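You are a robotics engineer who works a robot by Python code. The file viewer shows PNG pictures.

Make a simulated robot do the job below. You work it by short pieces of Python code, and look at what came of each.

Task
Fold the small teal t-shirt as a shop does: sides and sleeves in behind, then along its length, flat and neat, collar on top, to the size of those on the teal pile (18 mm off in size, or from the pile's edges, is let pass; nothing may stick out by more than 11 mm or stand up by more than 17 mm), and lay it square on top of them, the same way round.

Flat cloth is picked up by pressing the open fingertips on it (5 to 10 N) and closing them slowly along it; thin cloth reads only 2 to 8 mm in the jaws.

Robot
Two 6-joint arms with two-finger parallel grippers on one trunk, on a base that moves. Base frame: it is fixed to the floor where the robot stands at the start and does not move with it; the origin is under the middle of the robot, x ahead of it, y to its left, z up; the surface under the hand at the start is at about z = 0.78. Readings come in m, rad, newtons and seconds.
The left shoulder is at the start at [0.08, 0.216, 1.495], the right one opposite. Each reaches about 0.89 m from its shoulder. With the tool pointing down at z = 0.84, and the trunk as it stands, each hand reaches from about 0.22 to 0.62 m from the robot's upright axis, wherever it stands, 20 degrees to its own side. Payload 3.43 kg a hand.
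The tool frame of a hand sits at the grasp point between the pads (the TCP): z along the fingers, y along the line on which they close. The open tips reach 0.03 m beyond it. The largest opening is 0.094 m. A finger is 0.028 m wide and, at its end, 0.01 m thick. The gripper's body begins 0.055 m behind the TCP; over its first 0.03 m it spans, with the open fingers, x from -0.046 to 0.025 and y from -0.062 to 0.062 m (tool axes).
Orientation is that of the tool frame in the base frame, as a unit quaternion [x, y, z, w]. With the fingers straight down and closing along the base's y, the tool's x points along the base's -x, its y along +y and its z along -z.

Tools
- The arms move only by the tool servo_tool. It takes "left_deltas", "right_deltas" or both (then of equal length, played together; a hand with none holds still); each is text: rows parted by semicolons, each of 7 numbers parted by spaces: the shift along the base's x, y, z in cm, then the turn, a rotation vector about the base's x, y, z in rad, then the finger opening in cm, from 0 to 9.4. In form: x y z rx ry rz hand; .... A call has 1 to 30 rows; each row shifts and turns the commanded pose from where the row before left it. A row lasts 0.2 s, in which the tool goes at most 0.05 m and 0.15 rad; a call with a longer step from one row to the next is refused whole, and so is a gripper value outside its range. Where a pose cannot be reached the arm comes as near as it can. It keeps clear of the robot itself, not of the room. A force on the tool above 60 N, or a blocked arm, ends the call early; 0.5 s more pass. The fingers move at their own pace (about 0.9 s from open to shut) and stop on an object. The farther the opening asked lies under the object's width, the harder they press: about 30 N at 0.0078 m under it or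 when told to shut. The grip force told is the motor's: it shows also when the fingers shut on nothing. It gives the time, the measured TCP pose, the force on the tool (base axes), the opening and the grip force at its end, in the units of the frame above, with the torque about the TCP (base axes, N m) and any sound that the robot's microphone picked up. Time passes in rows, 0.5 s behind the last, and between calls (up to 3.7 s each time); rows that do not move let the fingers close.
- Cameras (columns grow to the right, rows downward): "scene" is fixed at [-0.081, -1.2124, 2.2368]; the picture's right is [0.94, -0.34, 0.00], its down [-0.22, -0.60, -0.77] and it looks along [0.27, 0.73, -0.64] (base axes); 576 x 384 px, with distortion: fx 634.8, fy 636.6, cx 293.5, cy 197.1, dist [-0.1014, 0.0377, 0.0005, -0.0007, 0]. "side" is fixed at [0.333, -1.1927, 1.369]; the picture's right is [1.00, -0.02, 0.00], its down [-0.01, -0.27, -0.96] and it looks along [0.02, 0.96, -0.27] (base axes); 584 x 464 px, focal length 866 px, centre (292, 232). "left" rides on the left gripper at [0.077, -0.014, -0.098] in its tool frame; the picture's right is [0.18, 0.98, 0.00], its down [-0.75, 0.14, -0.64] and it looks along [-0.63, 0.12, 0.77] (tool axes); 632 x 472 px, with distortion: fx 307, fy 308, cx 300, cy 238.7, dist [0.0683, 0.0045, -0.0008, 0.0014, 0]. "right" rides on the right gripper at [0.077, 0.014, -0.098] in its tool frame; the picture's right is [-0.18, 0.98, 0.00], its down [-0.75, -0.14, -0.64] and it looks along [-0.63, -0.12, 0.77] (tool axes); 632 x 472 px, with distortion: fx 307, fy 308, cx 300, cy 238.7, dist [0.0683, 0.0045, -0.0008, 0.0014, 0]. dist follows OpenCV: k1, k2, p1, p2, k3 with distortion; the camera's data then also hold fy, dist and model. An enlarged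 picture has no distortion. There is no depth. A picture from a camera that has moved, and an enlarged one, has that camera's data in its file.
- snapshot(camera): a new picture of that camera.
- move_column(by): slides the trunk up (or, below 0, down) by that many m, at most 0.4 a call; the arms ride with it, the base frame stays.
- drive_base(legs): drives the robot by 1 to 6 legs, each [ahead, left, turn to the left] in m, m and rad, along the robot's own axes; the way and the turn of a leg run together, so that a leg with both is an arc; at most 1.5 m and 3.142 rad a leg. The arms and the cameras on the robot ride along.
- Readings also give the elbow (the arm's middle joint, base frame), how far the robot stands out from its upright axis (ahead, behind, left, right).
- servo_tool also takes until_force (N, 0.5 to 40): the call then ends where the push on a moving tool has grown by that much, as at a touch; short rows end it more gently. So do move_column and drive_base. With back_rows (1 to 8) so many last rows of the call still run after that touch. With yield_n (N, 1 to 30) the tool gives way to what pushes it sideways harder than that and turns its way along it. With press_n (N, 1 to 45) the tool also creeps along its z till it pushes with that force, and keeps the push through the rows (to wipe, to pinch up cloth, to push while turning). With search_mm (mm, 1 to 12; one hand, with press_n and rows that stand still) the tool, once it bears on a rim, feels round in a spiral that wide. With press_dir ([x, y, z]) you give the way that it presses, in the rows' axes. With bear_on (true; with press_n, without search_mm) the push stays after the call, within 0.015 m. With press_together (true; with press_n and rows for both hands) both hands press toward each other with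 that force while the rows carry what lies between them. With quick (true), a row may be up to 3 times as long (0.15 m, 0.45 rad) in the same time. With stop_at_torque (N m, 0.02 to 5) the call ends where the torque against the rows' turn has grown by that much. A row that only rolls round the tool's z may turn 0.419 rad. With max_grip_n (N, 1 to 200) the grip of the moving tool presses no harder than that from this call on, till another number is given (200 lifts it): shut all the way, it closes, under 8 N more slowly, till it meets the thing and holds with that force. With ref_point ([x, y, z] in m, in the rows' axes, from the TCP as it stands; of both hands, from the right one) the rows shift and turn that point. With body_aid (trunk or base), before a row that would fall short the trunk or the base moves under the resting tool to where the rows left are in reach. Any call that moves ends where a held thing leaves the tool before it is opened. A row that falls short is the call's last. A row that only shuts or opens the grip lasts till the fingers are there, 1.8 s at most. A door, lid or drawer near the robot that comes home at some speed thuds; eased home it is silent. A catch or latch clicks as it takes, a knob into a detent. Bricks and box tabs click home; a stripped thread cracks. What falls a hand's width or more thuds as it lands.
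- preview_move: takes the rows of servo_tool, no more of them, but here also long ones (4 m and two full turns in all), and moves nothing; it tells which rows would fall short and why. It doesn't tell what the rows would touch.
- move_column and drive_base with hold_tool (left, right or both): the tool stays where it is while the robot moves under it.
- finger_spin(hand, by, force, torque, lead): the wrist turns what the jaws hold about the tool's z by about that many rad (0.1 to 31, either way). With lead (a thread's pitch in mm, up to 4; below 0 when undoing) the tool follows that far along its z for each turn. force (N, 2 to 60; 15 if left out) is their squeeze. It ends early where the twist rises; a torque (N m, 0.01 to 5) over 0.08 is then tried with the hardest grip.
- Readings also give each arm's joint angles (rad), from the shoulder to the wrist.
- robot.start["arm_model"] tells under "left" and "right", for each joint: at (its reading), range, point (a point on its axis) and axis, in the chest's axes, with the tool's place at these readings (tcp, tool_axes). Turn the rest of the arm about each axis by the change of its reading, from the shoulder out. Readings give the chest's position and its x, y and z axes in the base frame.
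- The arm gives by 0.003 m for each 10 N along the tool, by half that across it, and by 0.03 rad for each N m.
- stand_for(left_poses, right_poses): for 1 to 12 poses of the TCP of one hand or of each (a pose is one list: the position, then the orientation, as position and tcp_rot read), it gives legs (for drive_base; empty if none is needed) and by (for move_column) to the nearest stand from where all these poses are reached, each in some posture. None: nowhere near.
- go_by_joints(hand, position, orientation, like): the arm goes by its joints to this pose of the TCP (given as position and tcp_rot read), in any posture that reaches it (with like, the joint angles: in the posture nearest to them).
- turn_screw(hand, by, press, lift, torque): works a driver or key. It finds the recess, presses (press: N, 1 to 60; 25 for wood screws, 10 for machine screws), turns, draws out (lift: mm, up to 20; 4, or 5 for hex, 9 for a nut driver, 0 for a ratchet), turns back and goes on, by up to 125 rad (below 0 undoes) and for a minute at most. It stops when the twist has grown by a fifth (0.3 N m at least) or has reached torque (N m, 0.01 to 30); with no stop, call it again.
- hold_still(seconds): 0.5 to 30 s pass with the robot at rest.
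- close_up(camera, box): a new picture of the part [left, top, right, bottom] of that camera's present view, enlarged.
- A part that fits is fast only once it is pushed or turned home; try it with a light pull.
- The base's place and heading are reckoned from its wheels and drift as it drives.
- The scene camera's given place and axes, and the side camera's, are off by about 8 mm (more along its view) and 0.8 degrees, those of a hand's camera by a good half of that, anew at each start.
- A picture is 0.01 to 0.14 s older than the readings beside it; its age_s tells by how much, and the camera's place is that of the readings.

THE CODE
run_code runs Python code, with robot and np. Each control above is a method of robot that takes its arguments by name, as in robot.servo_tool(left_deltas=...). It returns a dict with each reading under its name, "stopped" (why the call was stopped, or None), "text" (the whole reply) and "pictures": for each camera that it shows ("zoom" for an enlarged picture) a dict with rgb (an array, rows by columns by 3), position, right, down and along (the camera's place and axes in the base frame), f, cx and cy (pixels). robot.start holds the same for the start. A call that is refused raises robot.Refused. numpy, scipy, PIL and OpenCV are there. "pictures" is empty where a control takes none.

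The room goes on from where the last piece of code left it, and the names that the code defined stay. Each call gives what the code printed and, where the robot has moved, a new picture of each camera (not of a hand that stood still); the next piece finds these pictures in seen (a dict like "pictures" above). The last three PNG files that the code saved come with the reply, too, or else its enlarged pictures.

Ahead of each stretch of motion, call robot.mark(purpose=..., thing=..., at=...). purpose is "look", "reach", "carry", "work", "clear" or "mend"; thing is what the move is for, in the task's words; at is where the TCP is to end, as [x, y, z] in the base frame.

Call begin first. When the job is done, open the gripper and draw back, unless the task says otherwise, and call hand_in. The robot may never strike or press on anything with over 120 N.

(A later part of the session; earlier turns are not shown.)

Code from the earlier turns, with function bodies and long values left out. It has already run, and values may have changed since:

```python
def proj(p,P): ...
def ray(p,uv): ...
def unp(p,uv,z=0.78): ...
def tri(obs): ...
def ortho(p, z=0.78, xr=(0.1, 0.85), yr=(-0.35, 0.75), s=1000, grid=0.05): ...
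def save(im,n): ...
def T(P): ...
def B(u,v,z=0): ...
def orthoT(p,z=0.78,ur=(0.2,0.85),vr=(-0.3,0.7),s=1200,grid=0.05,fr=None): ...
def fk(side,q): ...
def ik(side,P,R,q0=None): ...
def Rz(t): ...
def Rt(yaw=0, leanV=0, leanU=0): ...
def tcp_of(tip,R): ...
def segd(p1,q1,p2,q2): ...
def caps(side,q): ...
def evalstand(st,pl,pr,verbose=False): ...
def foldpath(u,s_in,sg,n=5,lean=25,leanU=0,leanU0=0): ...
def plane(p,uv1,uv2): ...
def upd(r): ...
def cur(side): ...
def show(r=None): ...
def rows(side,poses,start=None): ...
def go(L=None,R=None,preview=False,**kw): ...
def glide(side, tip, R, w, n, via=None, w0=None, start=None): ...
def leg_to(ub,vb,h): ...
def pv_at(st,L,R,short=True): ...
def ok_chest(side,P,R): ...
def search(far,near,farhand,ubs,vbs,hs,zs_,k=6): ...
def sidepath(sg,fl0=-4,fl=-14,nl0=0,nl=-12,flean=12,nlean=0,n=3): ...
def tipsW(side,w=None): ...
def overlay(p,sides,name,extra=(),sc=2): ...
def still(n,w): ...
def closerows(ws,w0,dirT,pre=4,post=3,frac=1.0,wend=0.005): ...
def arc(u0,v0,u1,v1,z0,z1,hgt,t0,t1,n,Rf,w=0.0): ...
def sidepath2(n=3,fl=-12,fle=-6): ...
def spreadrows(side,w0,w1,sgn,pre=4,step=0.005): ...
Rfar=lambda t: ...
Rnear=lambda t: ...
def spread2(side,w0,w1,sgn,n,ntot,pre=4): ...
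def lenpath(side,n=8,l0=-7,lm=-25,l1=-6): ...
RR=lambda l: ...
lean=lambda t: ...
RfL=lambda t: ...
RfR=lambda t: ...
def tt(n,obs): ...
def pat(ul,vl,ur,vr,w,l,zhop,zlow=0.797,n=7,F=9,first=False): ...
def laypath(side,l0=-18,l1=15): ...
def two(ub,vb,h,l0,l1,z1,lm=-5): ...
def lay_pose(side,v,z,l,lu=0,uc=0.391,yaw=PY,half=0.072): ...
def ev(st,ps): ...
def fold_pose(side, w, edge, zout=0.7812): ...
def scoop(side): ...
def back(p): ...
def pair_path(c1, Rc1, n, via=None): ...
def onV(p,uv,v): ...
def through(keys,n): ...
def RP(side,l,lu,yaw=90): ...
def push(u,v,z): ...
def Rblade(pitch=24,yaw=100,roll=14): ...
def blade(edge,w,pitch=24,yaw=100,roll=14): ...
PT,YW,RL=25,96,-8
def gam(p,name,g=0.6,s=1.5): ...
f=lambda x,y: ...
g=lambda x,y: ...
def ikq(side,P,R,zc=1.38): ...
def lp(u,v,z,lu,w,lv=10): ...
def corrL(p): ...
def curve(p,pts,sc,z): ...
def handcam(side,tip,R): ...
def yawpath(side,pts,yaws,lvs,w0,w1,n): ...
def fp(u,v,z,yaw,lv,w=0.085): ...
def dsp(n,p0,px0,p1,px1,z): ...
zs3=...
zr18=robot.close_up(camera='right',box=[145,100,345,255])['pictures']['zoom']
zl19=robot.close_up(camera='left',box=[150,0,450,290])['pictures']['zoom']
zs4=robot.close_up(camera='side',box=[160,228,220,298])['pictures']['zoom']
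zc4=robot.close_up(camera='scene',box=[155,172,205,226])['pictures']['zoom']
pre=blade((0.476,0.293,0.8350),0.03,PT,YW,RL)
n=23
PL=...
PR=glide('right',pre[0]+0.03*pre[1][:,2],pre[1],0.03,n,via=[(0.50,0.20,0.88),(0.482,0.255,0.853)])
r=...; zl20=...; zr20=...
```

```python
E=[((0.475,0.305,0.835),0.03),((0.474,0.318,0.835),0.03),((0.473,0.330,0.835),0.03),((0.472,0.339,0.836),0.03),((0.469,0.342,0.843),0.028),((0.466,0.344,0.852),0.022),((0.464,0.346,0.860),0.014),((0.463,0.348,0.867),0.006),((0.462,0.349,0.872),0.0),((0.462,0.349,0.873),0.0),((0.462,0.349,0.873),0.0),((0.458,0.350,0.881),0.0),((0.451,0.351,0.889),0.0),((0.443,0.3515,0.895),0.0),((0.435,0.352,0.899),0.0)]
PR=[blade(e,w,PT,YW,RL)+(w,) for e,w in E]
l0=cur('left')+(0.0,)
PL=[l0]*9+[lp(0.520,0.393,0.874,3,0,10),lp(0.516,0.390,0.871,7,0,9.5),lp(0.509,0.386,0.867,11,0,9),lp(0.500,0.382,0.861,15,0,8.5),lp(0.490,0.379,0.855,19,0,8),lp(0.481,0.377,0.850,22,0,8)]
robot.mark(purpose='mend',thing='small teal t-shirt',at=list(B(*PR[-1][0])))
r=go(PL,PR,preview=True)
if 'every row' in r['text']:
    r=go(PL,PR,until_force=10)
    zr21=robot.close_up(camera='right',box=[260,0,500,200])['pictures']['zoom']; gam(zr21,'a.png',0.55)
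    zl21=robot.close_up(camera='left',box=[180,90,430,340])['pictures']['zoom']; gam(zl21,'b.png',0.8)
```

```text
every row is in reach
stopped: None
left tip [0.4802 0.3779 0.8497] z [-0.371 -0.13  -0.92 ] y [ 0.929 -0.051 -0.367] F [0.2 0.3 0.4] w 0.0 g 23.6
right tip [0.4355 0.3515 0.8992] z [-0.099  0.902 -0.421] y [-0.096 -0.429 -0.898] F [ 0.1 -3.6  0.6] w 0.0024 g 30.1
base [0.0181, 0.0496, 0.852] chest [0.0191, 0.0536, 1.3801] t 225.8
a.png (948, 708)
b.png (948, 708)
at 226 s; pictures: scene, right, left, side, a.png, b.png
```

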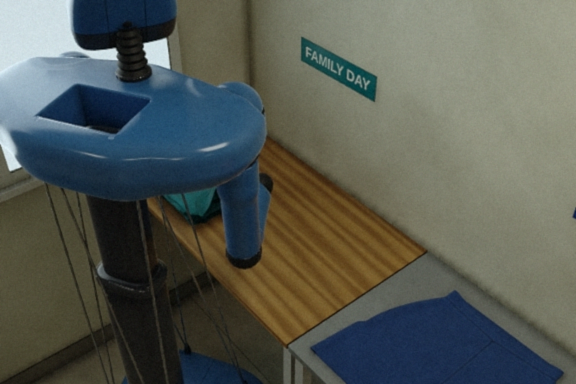

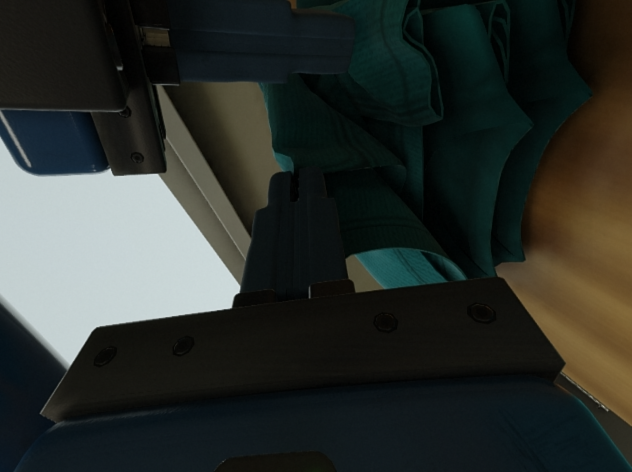

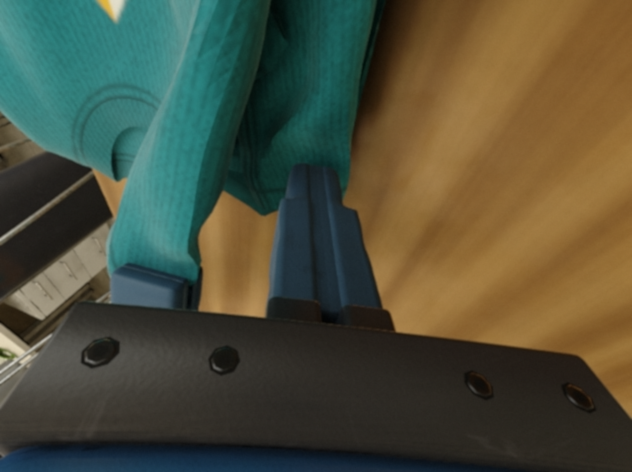

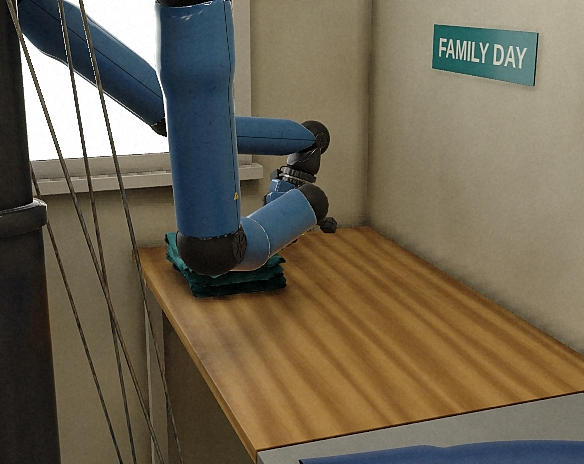

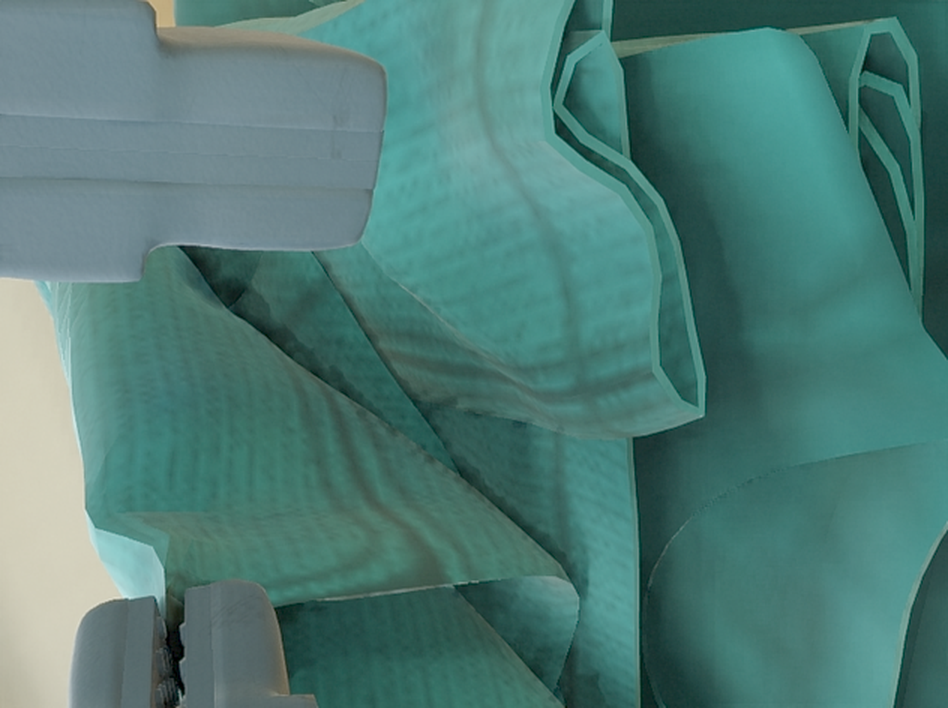

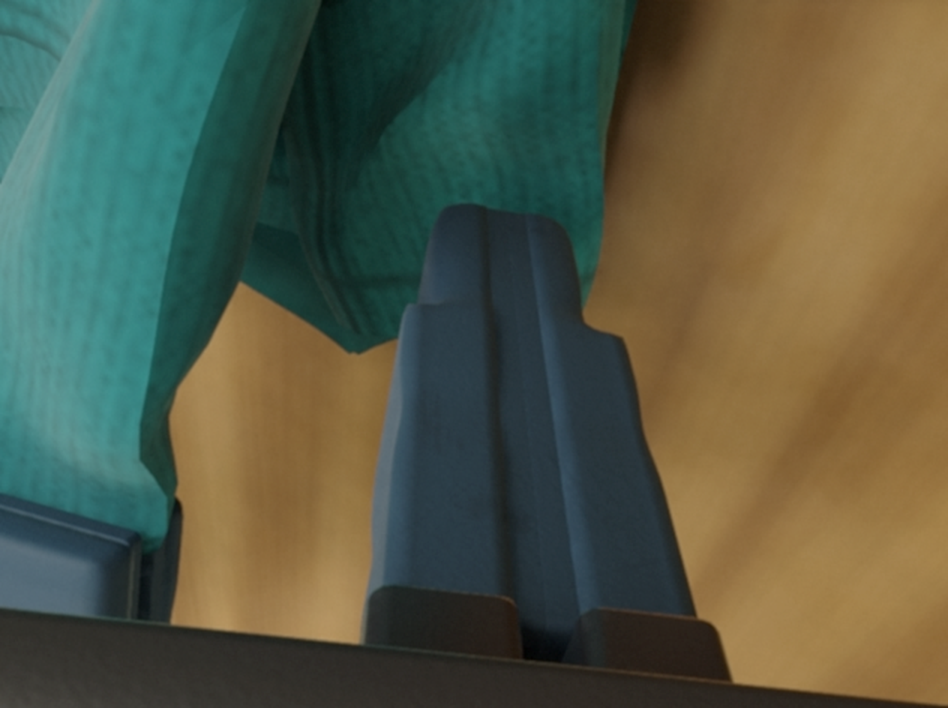

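```python
for px in [(703,415),(633,437),(540,430),(420,403)]: print('free edge',T(unp(zr21,f(*px),0.8265)).round(4))
print('sleeve',T(unp(zr21,f(578,600),0.828)).round(4))
PL=[lp(0.478,0.378,0.844,22,0,8),lp(0.476,0.378,0.838,22,0,8),lp(0.474,0.378,0.8342,22,0,8)]
PL+=[lp(0.474-0.0046*i,0.378+0.0005*i,0.8338,22,0,8) for i in range(1,6)]
robot.mark(purpose='mend',thing='small teal t-shirt',at=list(B(*PL[-1][0])))
r=go(PL,None,preview=True)
if 'every row' in r['text']:
    r=go(PL,None,until_force=7)
    zr22=robot.close_up(camera='right',box=[260,0,500,200])['pictures']['zoom']; gam(zr22,'a.png',0.55)
    zl22=robot.close_up(camera='left',box=[200,0,500,300])['pictures']['zoom']; gam(zl22,'b.png',0.8)
```

```text
free edge [0.4404 0.3398 0.8265]
free edge [0.4332 0.3526 0.8265]
free edge [0.4277 0.3733 0.8265]
free edge [0.4222 0.4074 0.8265]
sleeve [0.4004 0.3643 0.828 ]
every row is in reach
stopped: None
left tip [0.4518 0.3803 0.8346] z [-0.371 -0.129 -0.919] y [ 0.928 -0.048 -0.368] F [1.9 0.5 0.8] w 0.0 g 23.2
right tip [0.4357 0.3516 0.8992] z [-0.099  0.902 -0.421] y [-0.096 -0.429 -0.898] F [-0.1 -3.5  0.5] w 0.0024 g 29.6
base [0.0181, 0.0496, 0.852] chest [0.0191, 0.0537, 1.3801] t 228.1
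a.png (948, 708)
b.png (948, 708)
at 228 s; pictures: scene, left, side, a.png, b.png
```

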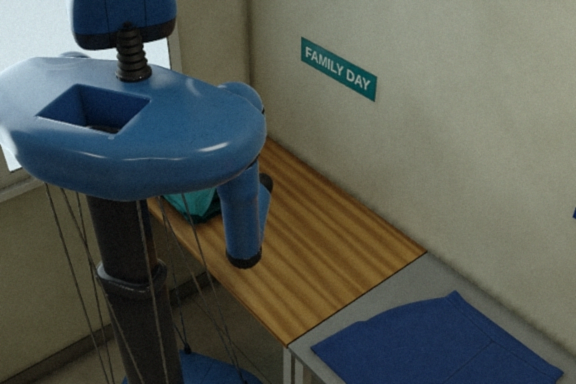

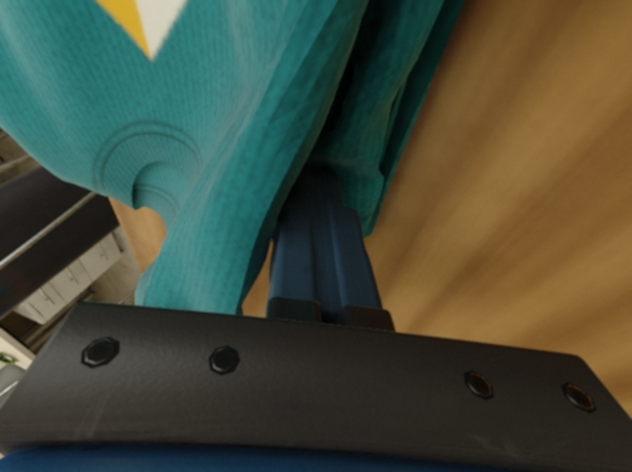

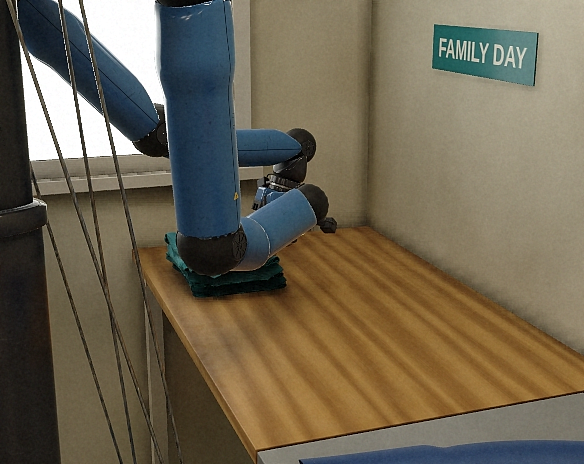

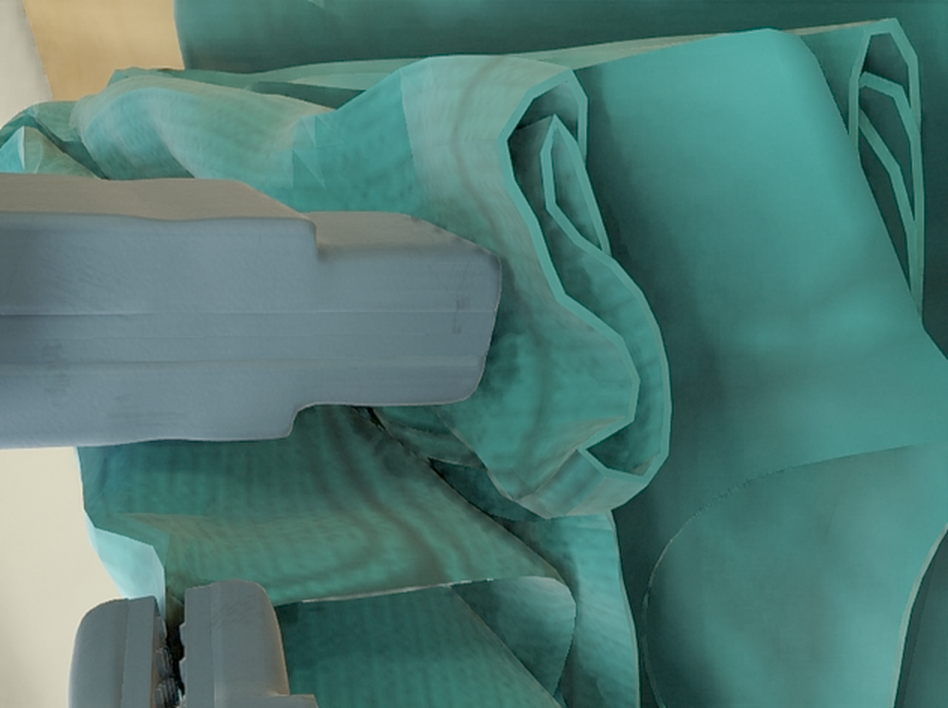

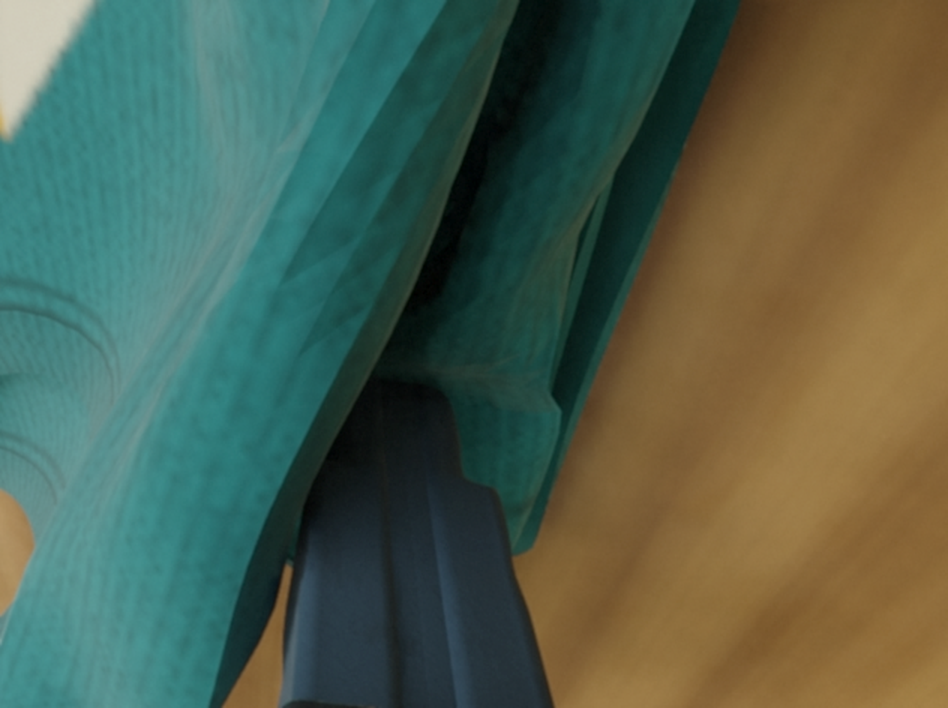

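```python
PL=[lp(0.451,0.3805,0.838,22,0,8),lp(0.453,0.381,0.846,22,0,8),lp(0.464,0.383,0.856,21,0,8),lp(0.482,0.387,0.866,18,0,9),lp(0.498,0.392,0.873,14,0,10),lp(0.508,0.397,0.877,10,0,10)]
robot.mark(purpose='mend',thing='small teal t-shirt',at=list(B(*PL[-1][0])))
r=go(PL,None)
zr23=robot.close_up(camera='right',box=[260,0,500,200])['pictures']['zoom']; gam(zr23,'a.png',0.55)
zl23=robot.close_up(camera='left',box=[120,0,400,260])['pictures']['zoom']; gam(zl23,'b.png',0.8)
```

```text
stopped: None
left tip [0.5083 0.3974 0.8768] z [-0.178 -0.167 -0.97 ] y [ 0.984 -0.032 -0.175] F [-0.3  0.3  1.1] w 0.0 g 23.2
right tip [0.4355 0.3517 0.8993] z [-0.099  0.902 -0.421] y [-0.096 -0.429 -0.898] F [ 0.1 -3.4  0.4] w 0.0024 g 30.3
base [0.0181, 0.0496, 0.852] chest [0.0188, 0.0536, 1.3801] t 229.8
a.png (948, 708)
b.png (948, 708)
at 230 s; pictures: scene, left, side, a.png, b.png
```

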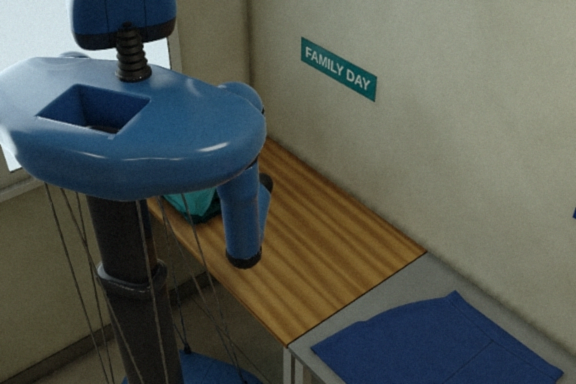

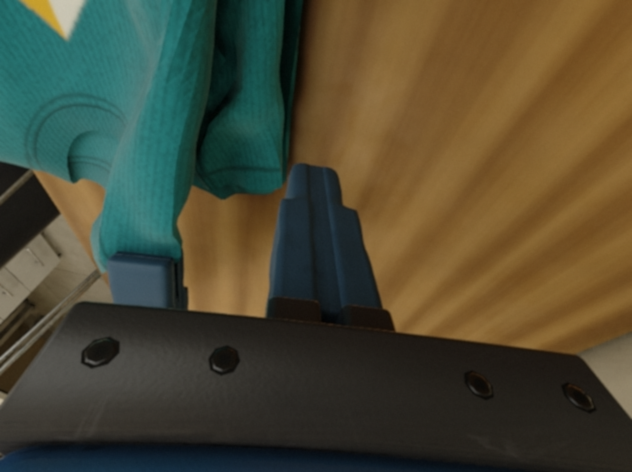

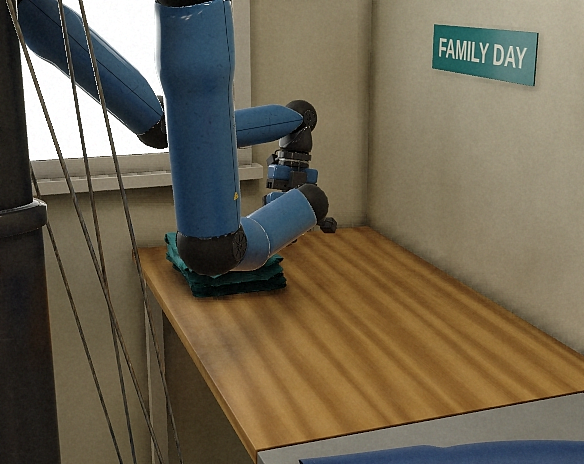

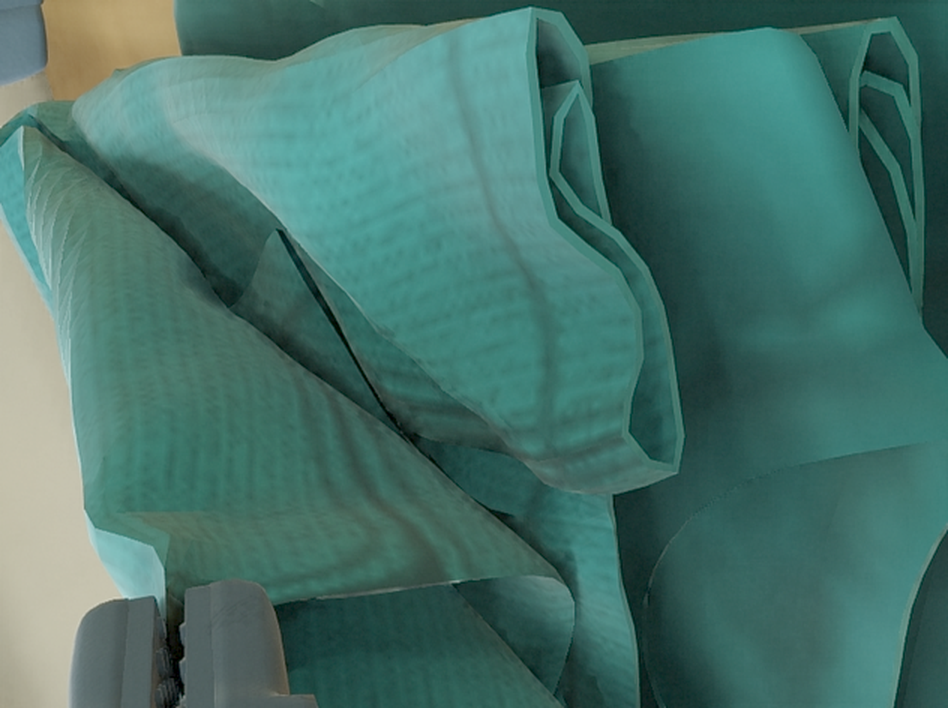

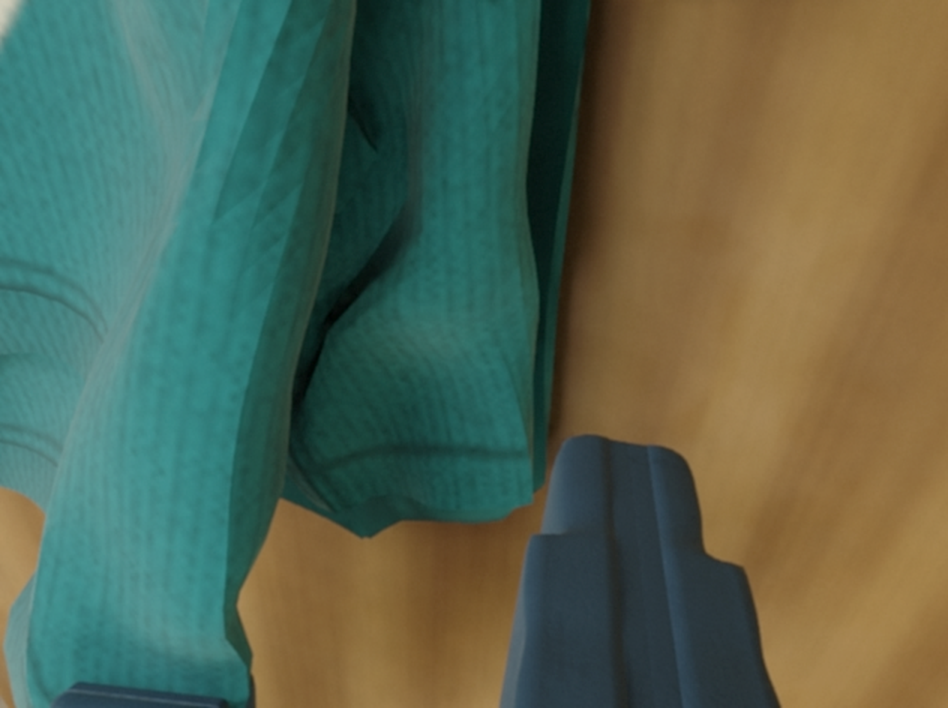

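```python
tt('nose',[(zr23,f(533,10)),(zl23,f(531,497))])
print([onV(zr23,f(533,10),v_).round(4).tolist() for v_ in (0.35,0.355,0.36)])
print('up nose',[onV(zr23,f(885,19),v_).round(4).tolist() for v_ in (0.331,)])
for px in [(680,470),(613,494),(555,492),(505,452),(420,440)]: print('free edge',T(unp(zr23,f(*px),0.8265)).round(4))
print('now   ',[T(unp(zl23,f(*px),0.833)).round(4)[:2].tolist() for px in [(531,497),(535,400),(538,290),(527,200),(535,100),(543,0)]])
print('pile lo',[T(unp(zl23,f(*px),0.788)).round(4)[:2].tolist() for px in [(545,480),(557,330),(575,150),(590,0)]])
print('before',[T(unp(zl20,f(*px),0.829)).round(4)[:2].tolist() for px in [(588,365),(596,300),(580,210),(573,100),(565,0)]])
print('before21',[T(unp(zl21,f(*px),0.829)).round(4)[:2].tolist() for px in [(585,300),(603,230),(604,160),(618,80),(630,0)]])
for v_ in (0.385,0.40,0.415): print('arch',v_,onV(zr23,f(400,365),v_).round(4),onV(zr23,f(330,285),v_).round(4),onV(zr23,f(280,230),v_).round(4))
tt('sleeve corner',[(zr23,f(280,230)),(zl23,f(377,150))])
```

```text
nose [0.49   0.3607 0.8322] [0.0037 0.0037]
[[0.4893, 0.35, 0.841], [0.4879, 0.355, 0.8371], [0.4865, 0.36, 0.8333]]
up nose [[0.4798, 0.331, 0.8134]]
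free edge [0.4313 0.3435 0.8265]
free edge [0.4226 0.3568 0.8265]
free edge [0.4178 0.3704 0.8265]
free edge [0.4207 0.3829 0.8265]
free edge [0.4143 0.4091 0.8265]
now    [[0.4939, 0.3624], [0.492, 0.3882], [0.49, 0.412], [0.4863, 0.4277], [0.486, 0.4434], [0.4858, 0.4568]]
pile lo [[0.4901, 0.3319], [0.4876, 0.3791], [0.4862, 0.4211], [0.4853, 0.4478]]
before [[0.4969, 0.3588], [0.4974, 0.3753], [0.4933, 0.3941], [0.4911, 0.4138], [0.4892, 0.4289]]
before21 [[0.5001, 0.369], [0.4996, 0.3844], [0.4964, 0.397], [0.4951, 0.4103], [0.4937, 0.4218]]
arch 0.385 [0.4425 0.385  0.8423] [0.4585 0.385  0.8514] [0.4684 0.385  0.8572]
arch 0.4 [0.4346 0.4    0.8336] [0.4522 0.4    0.8436] [0.4631 0.4    0.85  ]
arch 0.415 [0.4267 0.415  0.8248] [0.4459 0.415  0.8358] [0.4577 0.415  0.8428]
sleeve corner [0.4559 0.4295 0.8346] [0.0035 0.0035]
at 230 s; pictures: none, as the robot has not moved
```

```python
PL=[lp(0.500,0.395,0.870,14,0,10),lp(0.488,0.391,0.860,19,0,10),lp(0.477,0.388,0.850,23,0,10),lp(0.472,0.387,0.841,24,0,10),lp(0.470,0.386,0.8346,24,0,10)]
PL+=[lp(0.470-0.005*i,0.386+0.0004*i,0.8342,24+0.3*i,0,10) for i in range(1,6)]
PL+=[lp(0.4445,0.388,0.838,25.5,0,10),lp(0.448,0.388,0.847,25,0,10),lp(0.462,0.389,0.857,22,0,10),lp(0.482,0.391,0.866,18,0,10),lp(0.498,0.394,0.873,14,0,10),lp(0.508,0.397,0.877,10,0,10)]
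robot.mark(purpose='mend',thing='small teal t-shirt',at=list(B(*PL[9][0])))
r=go(PL,None,preview=True)
if 'every row' in r['text']:
    r=go(PL,None,until_force=8)
    zr24=robot.close_up(camera='right',box=[260,0,500,200])['pictures']['zoom']; gam(zr24,'a.png',0.55)
    zl24=robot.close_up(camera='left',box=[120,0,400,260])['pictures']['zoom']; gam(zl24,'b.png',0.8)
```

```text
every row is in reach
stopped: None
left tip [0.5069 0.3967 0.8767] z [-0.17  -0.172 -0.97 ] y [ 0.985 -0.029 -0.168] F [-0.9  0.5 -0.3] w 0.0 g 23.5
right tip [0.4356 0.3516 0.8992] z [-0.099  0.902 -0.421] y [-0.096 -0.429 -0.898] F [ 0.3 -3.5  0.4] w 0.0024 g 29.6
base [0.0181, 0.0496, 0.852] chest [0.019, 0.0537, 1.3801] t 236.6
a.png (948, 708)
b.png (948, 708)
at 237 s; pictures: scene, side, a.png, b.png
```

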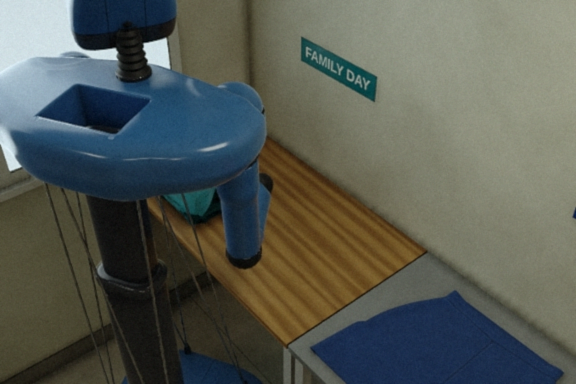

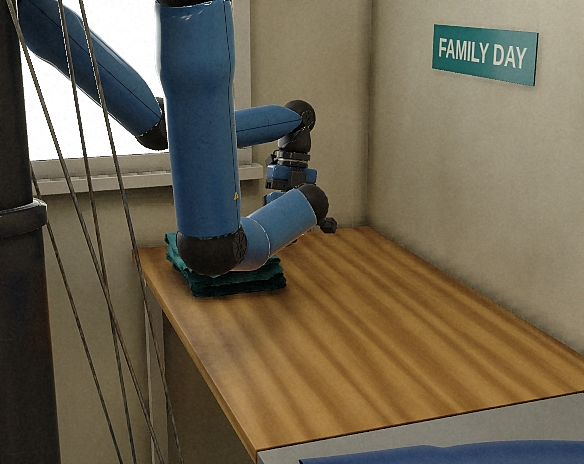

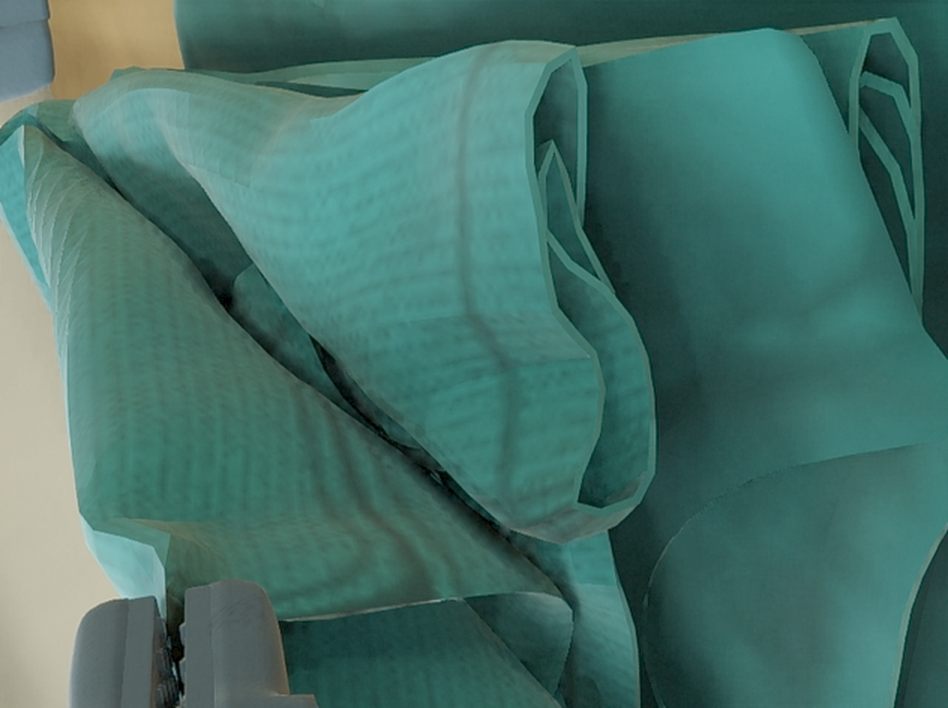

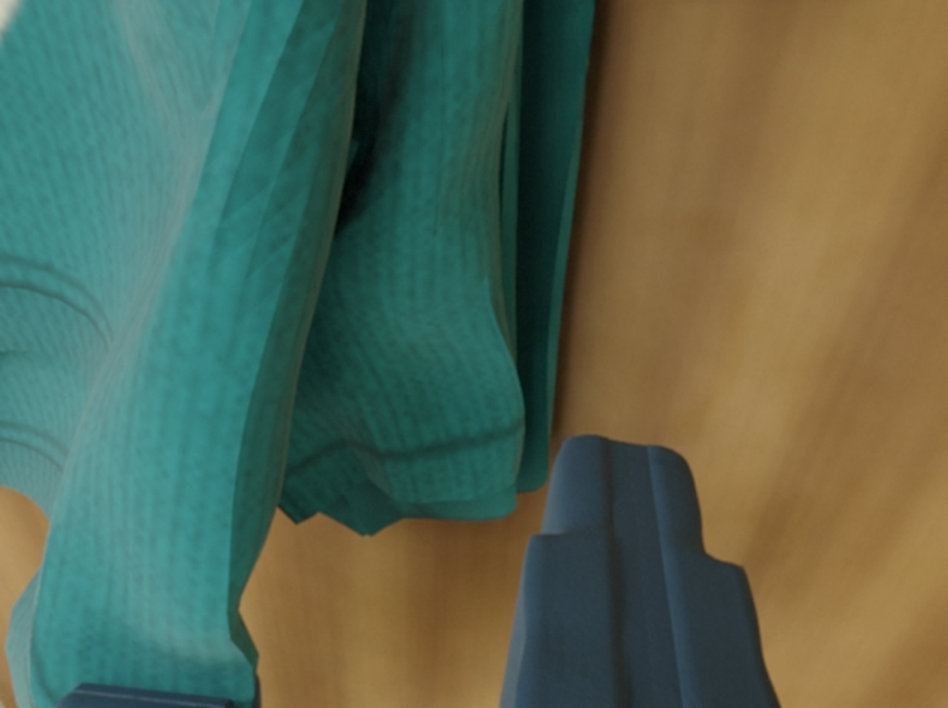

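```python
E=[((0.440,0.351,0.896),0),((0.448,0.3505,0.890),0),((0.457,0.350,0.881),0),((0.465,0.349,0.871),0),((0.470,0.348,0.862),0),((0.473,0.3475,0.854),0),((0.474,0.347,0.850),0),((0.474,0.347,0.849),0.008),((0.474,0.3465,0.8485),0.015),((0.474,0.341,0.848),0.02),((0.474,0.330,0.847),0.025),((0.474,0.312,0.846),0.03),((0.472,0.290,0.846),0.03)]
PR=[blade(e,w,PT,YW,RL)+(w,) for e,w in E]
robot.mark(purpose='mend',thing='small teal t-shirt',at=list(B(*PR[6][0])))
r=go(None,PR)
zr25=robot.close_up(camera='right',box=[190,50,410,270])['pictures']['zoom']; gam(zr25,'a.png',0.55)
zl25=robot.close_up(camera='left',box=[120,0,400,260])['pictures']['zoom']; gam(zl25,'b.png',0.8)
```

```text
stopped: None
left tip [0.507  0.3965 0.877 ] z [-0.17  -0.172 -0.97 ] y [ 0.985 -0.029 -0.168] F [-1.1  0.5 -0.3] w 0.0 g 23.6
right tip [0.4728 0.2962 0.8596] z [-0.091  0.901 -0.424] y [-0.099 -0.432 -0.897] F [ 1.3 -1.8 -0.3] w 0.0304 g 0.0
base [0.0181, 0.0496, 0.852] chest [0.019, 0.0532, 1.3801] t 239.6
a.png (948, 708)
b.png (948, 708)
at 240 s; pictures: scene, right, side, a.png, b.png
```

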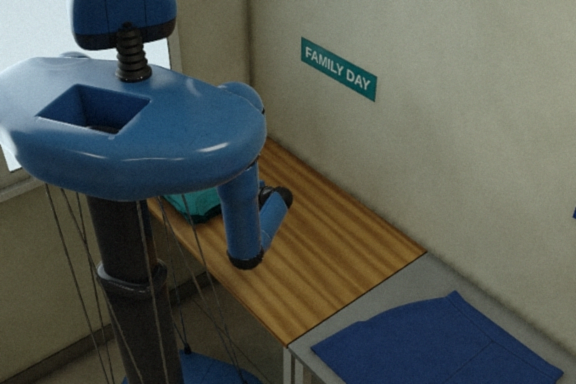

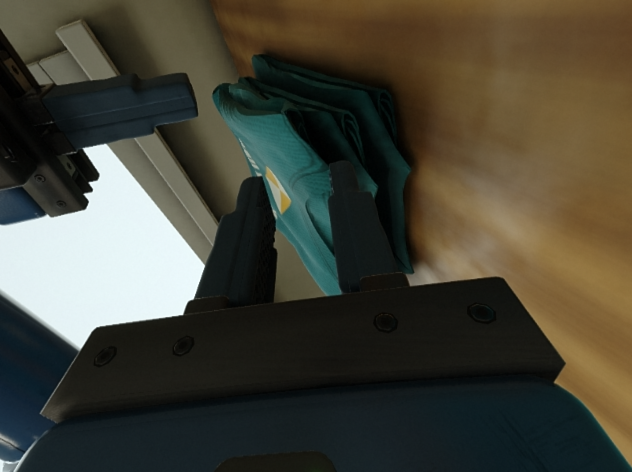

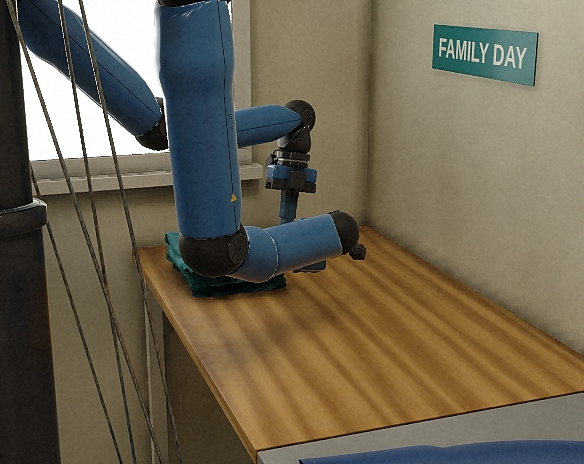

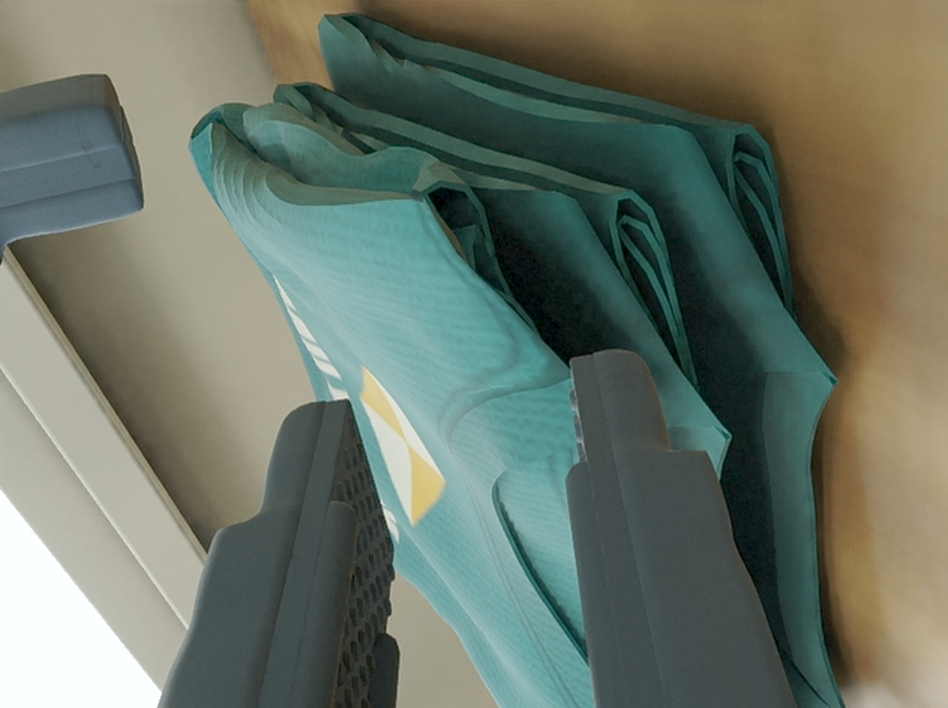

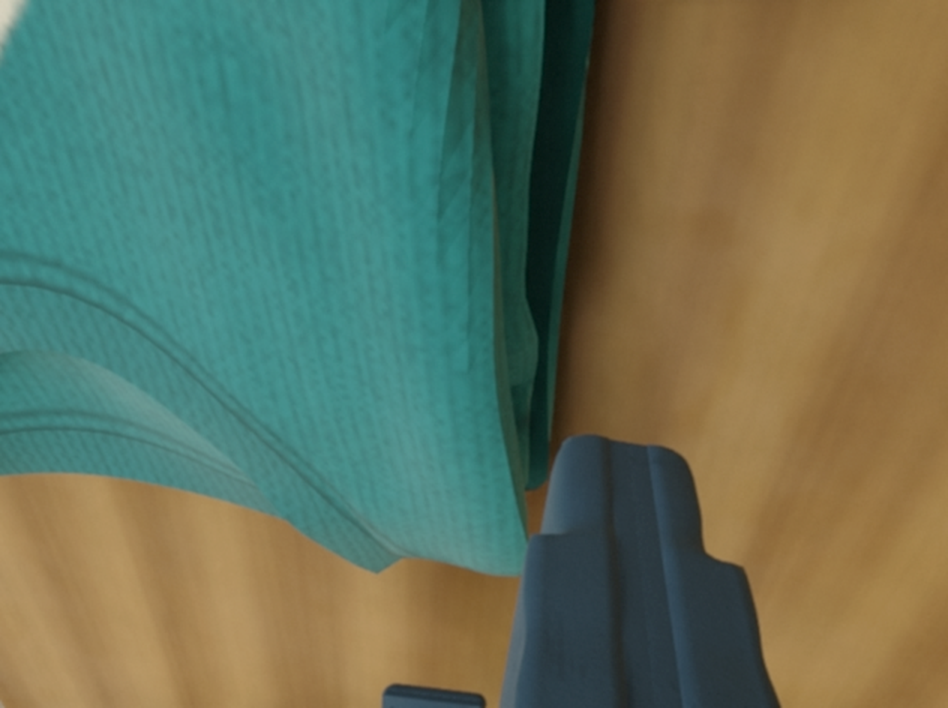

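```python
print('corner',[onV(zr25,f(424,197),v_).round(4).tolist() for v_ in (0.333,0.338,0.343)])
tt('corner',[(zr25,f(424,197)),(zl25,f(531,574))])
print('hem nose',[onV(zr25,f(455,183),v_).round(4).tolist() for v_ in (0.352,0.357,0.362)])
print('hem bulge',[onV(zr25,f(410,148),v_).round(4).tolist() for v_ in (0.37,0.38,0.39)])
print('pile nose',[onV(zr25,f(630,190),v_).round(4).tolist() for v_ in (0.331,0.336)],[onV(zr20,f(592,246),v_).round(4).tolist() for v_ in (0.331,0.336)])
print('hem L',[T(unp(zl25,f(*px),0.831)).round(4)[:2].tolist() for px in [(529,470),(533,385),(537,340),(526,290),(530,180),(545,0)]])
print('top L',[T(unp(zl25,f(*px),0.843)).round(4)[:2].tolist() for px in [(531,574),(520,480),(503,340),(495,180),(482,0)]])
print('pile lo',[T(unp(zl25,f(*px),0.788)).round(4)[:2].tolist() for px in [(547,480),(560,330),(578,150),(594,0)]])
zc5=robot.close_up(camera='scene',box=[155,172,205,226])['pictures']['zoom']; gam(zc5,'b.png',0.55,2)
zs5=robot.close_up(camera='side',box=[160,228,220,298])['pictures']['zoom']; gam(zs5,'a.png',0.55,2)
```

```text
corner [[0.494, 0.333, 0.8436], [0.4919, 0.338, 0.8421], [0.4899, 0.343, 0.8405]]
corner [0.4936 0.3417 0.84  ] [0.0032 0.0032]
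hem nose [[0.4859, 0.352, 0.8314], [0.4838, 0.357, 0.8297], [0.4817, 0.362, 0.828]]
hem bulge [[0.4884, 0.37, 0.8319], [0.4848, 0.38, 0.8288], [0.4811, 0.39, 0.8257]]
pile nose [[0.4797, 0.331, 0.8085], [0.4771, 0.336, 0.8058]] [[0.4797, 0.331, 0.8076], [0.4769, 0.336, 0.8052]]
hem L [[0.4914, 0.3671], [0.4899, 0.3892], [0.4895, 0.3995], [0.4862, 0.4093], [0.4848, 0.4292], [0.4843, 0.4554]]
top L [[0.497, 0.3468], [0.4916, 0.3736], [0.4852, 0.405], [0.4815, 0.4328], [0.4777, 0.4565]]
pile lo [[0.4903, 0.3307], [0.4877, 0.3781], [0.486, 0.4201], [0.4851, 0.4468]]
b.png (1152, 768)
a.png (1168, 928)
at 240 s; pictures: b.png, a.png
```

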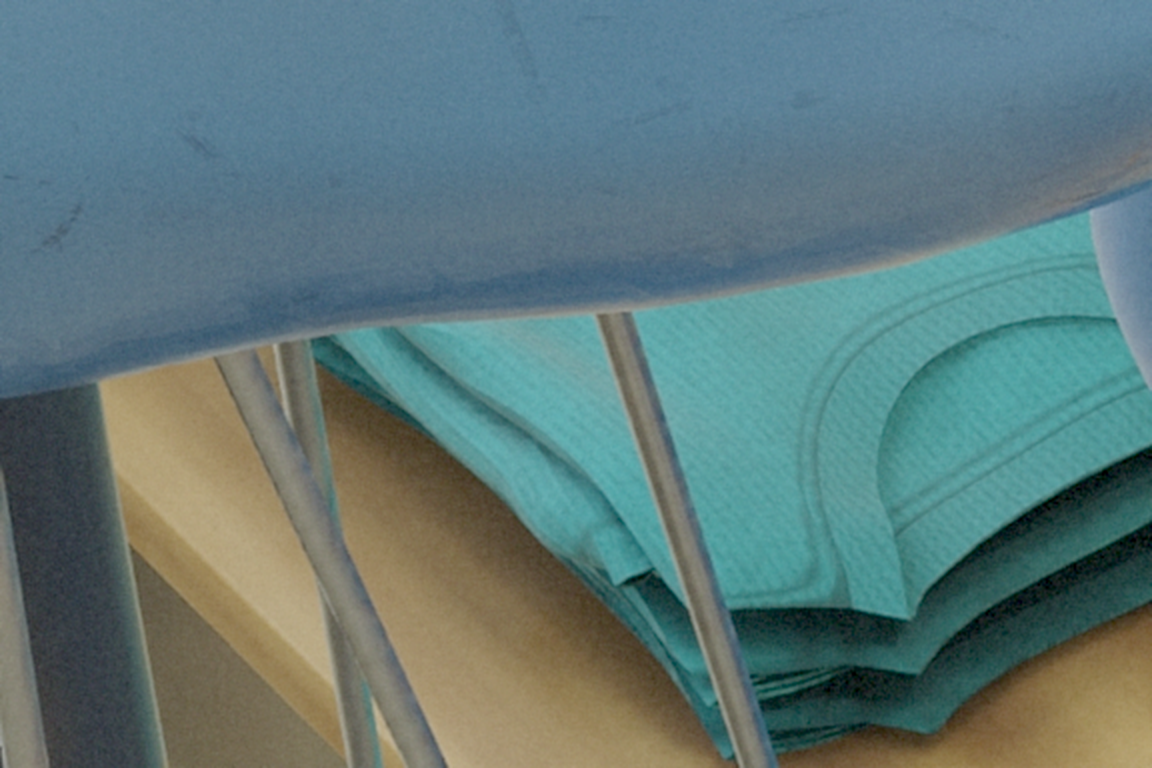

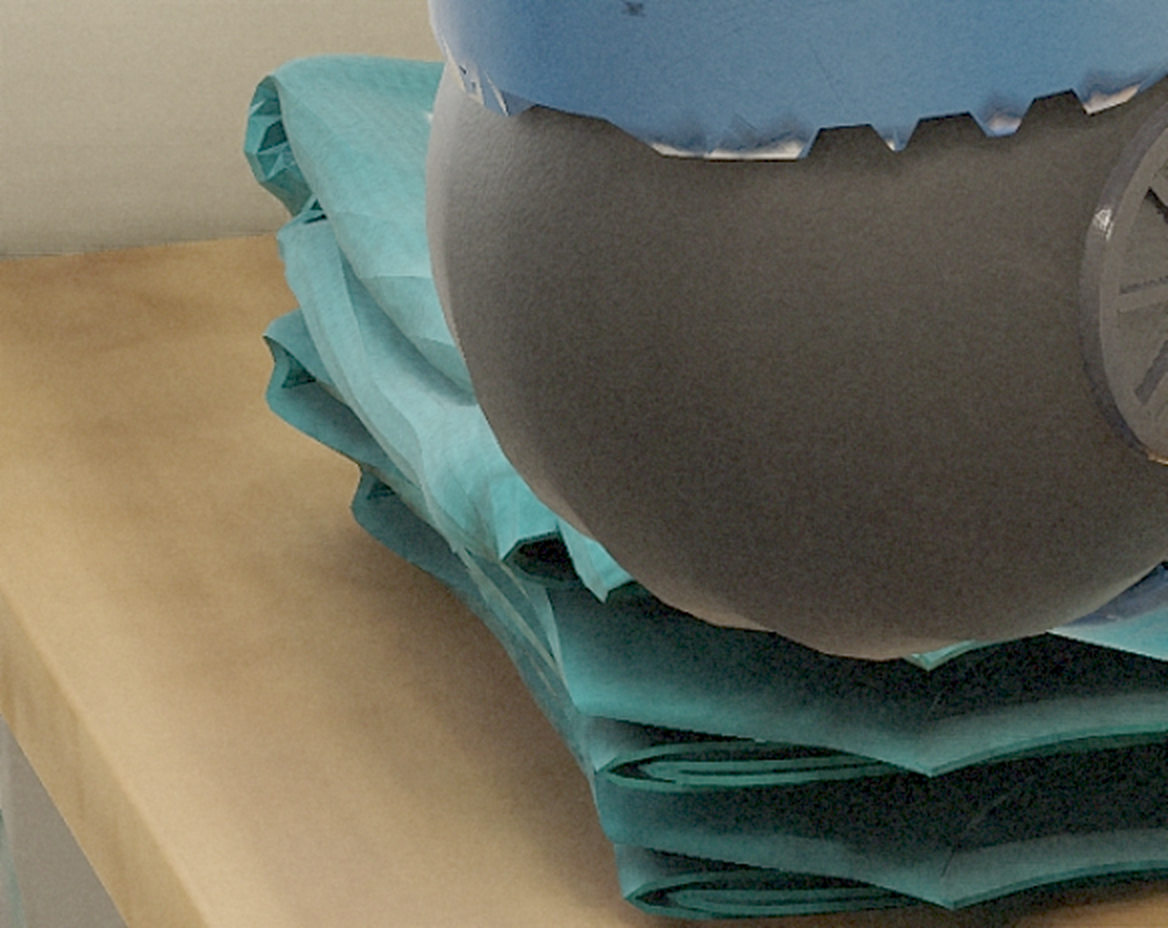

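```python
best=None
for (pt,yw,rl) in [(25,90,0),(25,92,-3),(25,96,-8)]:
    pre=blade((0.288,0.286,0.8345),0.03,pt,yw,rl)
    n=14
    PR=glide('right',pre[0]+0.03*pre[1][:,2],pre[1],0.03,n,via=[(0.45,0.268,0.862),(0.30,0.262,0.856)])
    PL=glide('left',(0.262,0.385,0.874),Rt(-90,10,-14),0.0,n,via=[(0.47,0.40,0.892),(0.30,0.395,0.895)])
    print(pt,yw,rl,evalstand((0.035,0.047,30,1.38),[x[:2] for x in PL],[x[:2] for x in PR]),ikq('right',*pre),ikq('right',*blade((0.337,0.335,0.897),0,pt,yw,rl)))
    r=go(PL,PR,preview=True)
    if 'every row' in r['text'] and best is None: best=(pt,yw,rl,PL,PR)
print(ikq('left',*lp(0.295,0.375,0.834,-22,0,8)[:2]),ikq('left',*lp(0.32,0.375,0.834,-24,0,8)[:2]))
print(best[:3] if best else None)
```

```text
25 90 0 (0.0, np.float64(0.072), np.float64(0.01)) (array([-0.65, -0.41,  0.  ,  1.83,  0.88, -0.47, -2.57]), 0.0) (array([-0.54, -0.27,  0.  ,  1.88,  0.77, -0.68, -2.45]), 0.0)
every row is in reach
25 92 -3 (0.0, np.float64(0.072), np.float64(0.01)) (array([-0.61, -0.4 ,  0.  ,  1.82,  0.95, -0.53, -2.6 ]), 0.0) (array([-0.51, -0.26,  0.  ,  1.87,  0.82, -0.73, -2.46]), 0.0)
every row is in reach
25 96 -8 (0.0, np.float64(0.072), np.float64(0.01)) (array([-0.55, -0.38,  0.  ,  1.81,  1.03, -0.64, -2.64]), 0.0) (array([-0.47, -0.24,  0.  ,  1.85,  0.9 , -0.82, -2.47]), 0.0)
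every row is in reach
(array([ 0.04, -0.29,  0.  ,  2.06,  0.32, -1.51, -2.09]), 0.0) (array([ 0.  , -0.25,  0.  ,  2.02,  0.32, -1.47, -2.05]), 0.0)
(25, 90, 0)
at 240 s; pictures: scene, side
```

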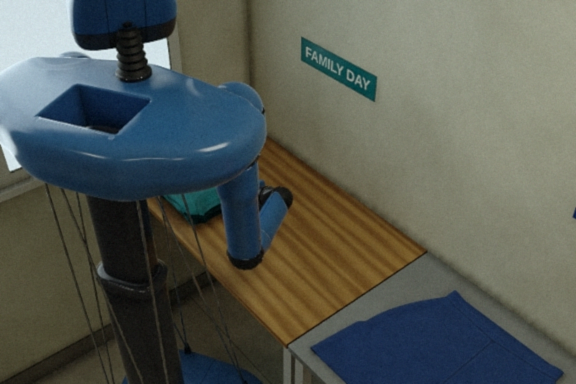

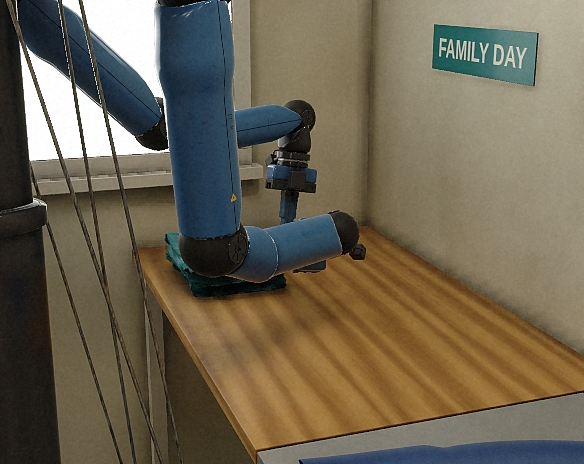

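```python
PT2,YW2,RL2,PL,PR=best
robot.mark(purpose='mend',thing='small teal t-shirt',at=list(B(*PR[-1][0])))
r=go(PL,PR)
zr26=robot.close_up(camera='right',box=[200,60,420,280])['pictures']['zoom']; gam(zr26,'a.png',0.55)
zl26=robot.close_up(camera='left',box=[250,60,500,310])['pictures']['zoom']; gam(zl26,'b.png',0.8)
```

```text
stopped: None
left tip [0.2617 0.3847 0.8738] z [ 0.239 -0.173 -0.955] y [0.971 0.041 0.236] F [0.2 1.7 1.4] w 0.0 g 23.9
right tip [0.2876 0.2925 0.848 ] z [-0.005  0.908 -0.418] y [ 0.004 -0.418 -0.909] F [ 1.4 -3.4  0. ] w 0.0304 g 0.0
base [0.0181, 0.0496, 0.852] chest [0.0188, 0.0534, 1.3801] t 242.8
a.png (948, 708)
b.png (948, 708)
at 243 s; pictures: scene, right, left, side, a.png, b.png
```

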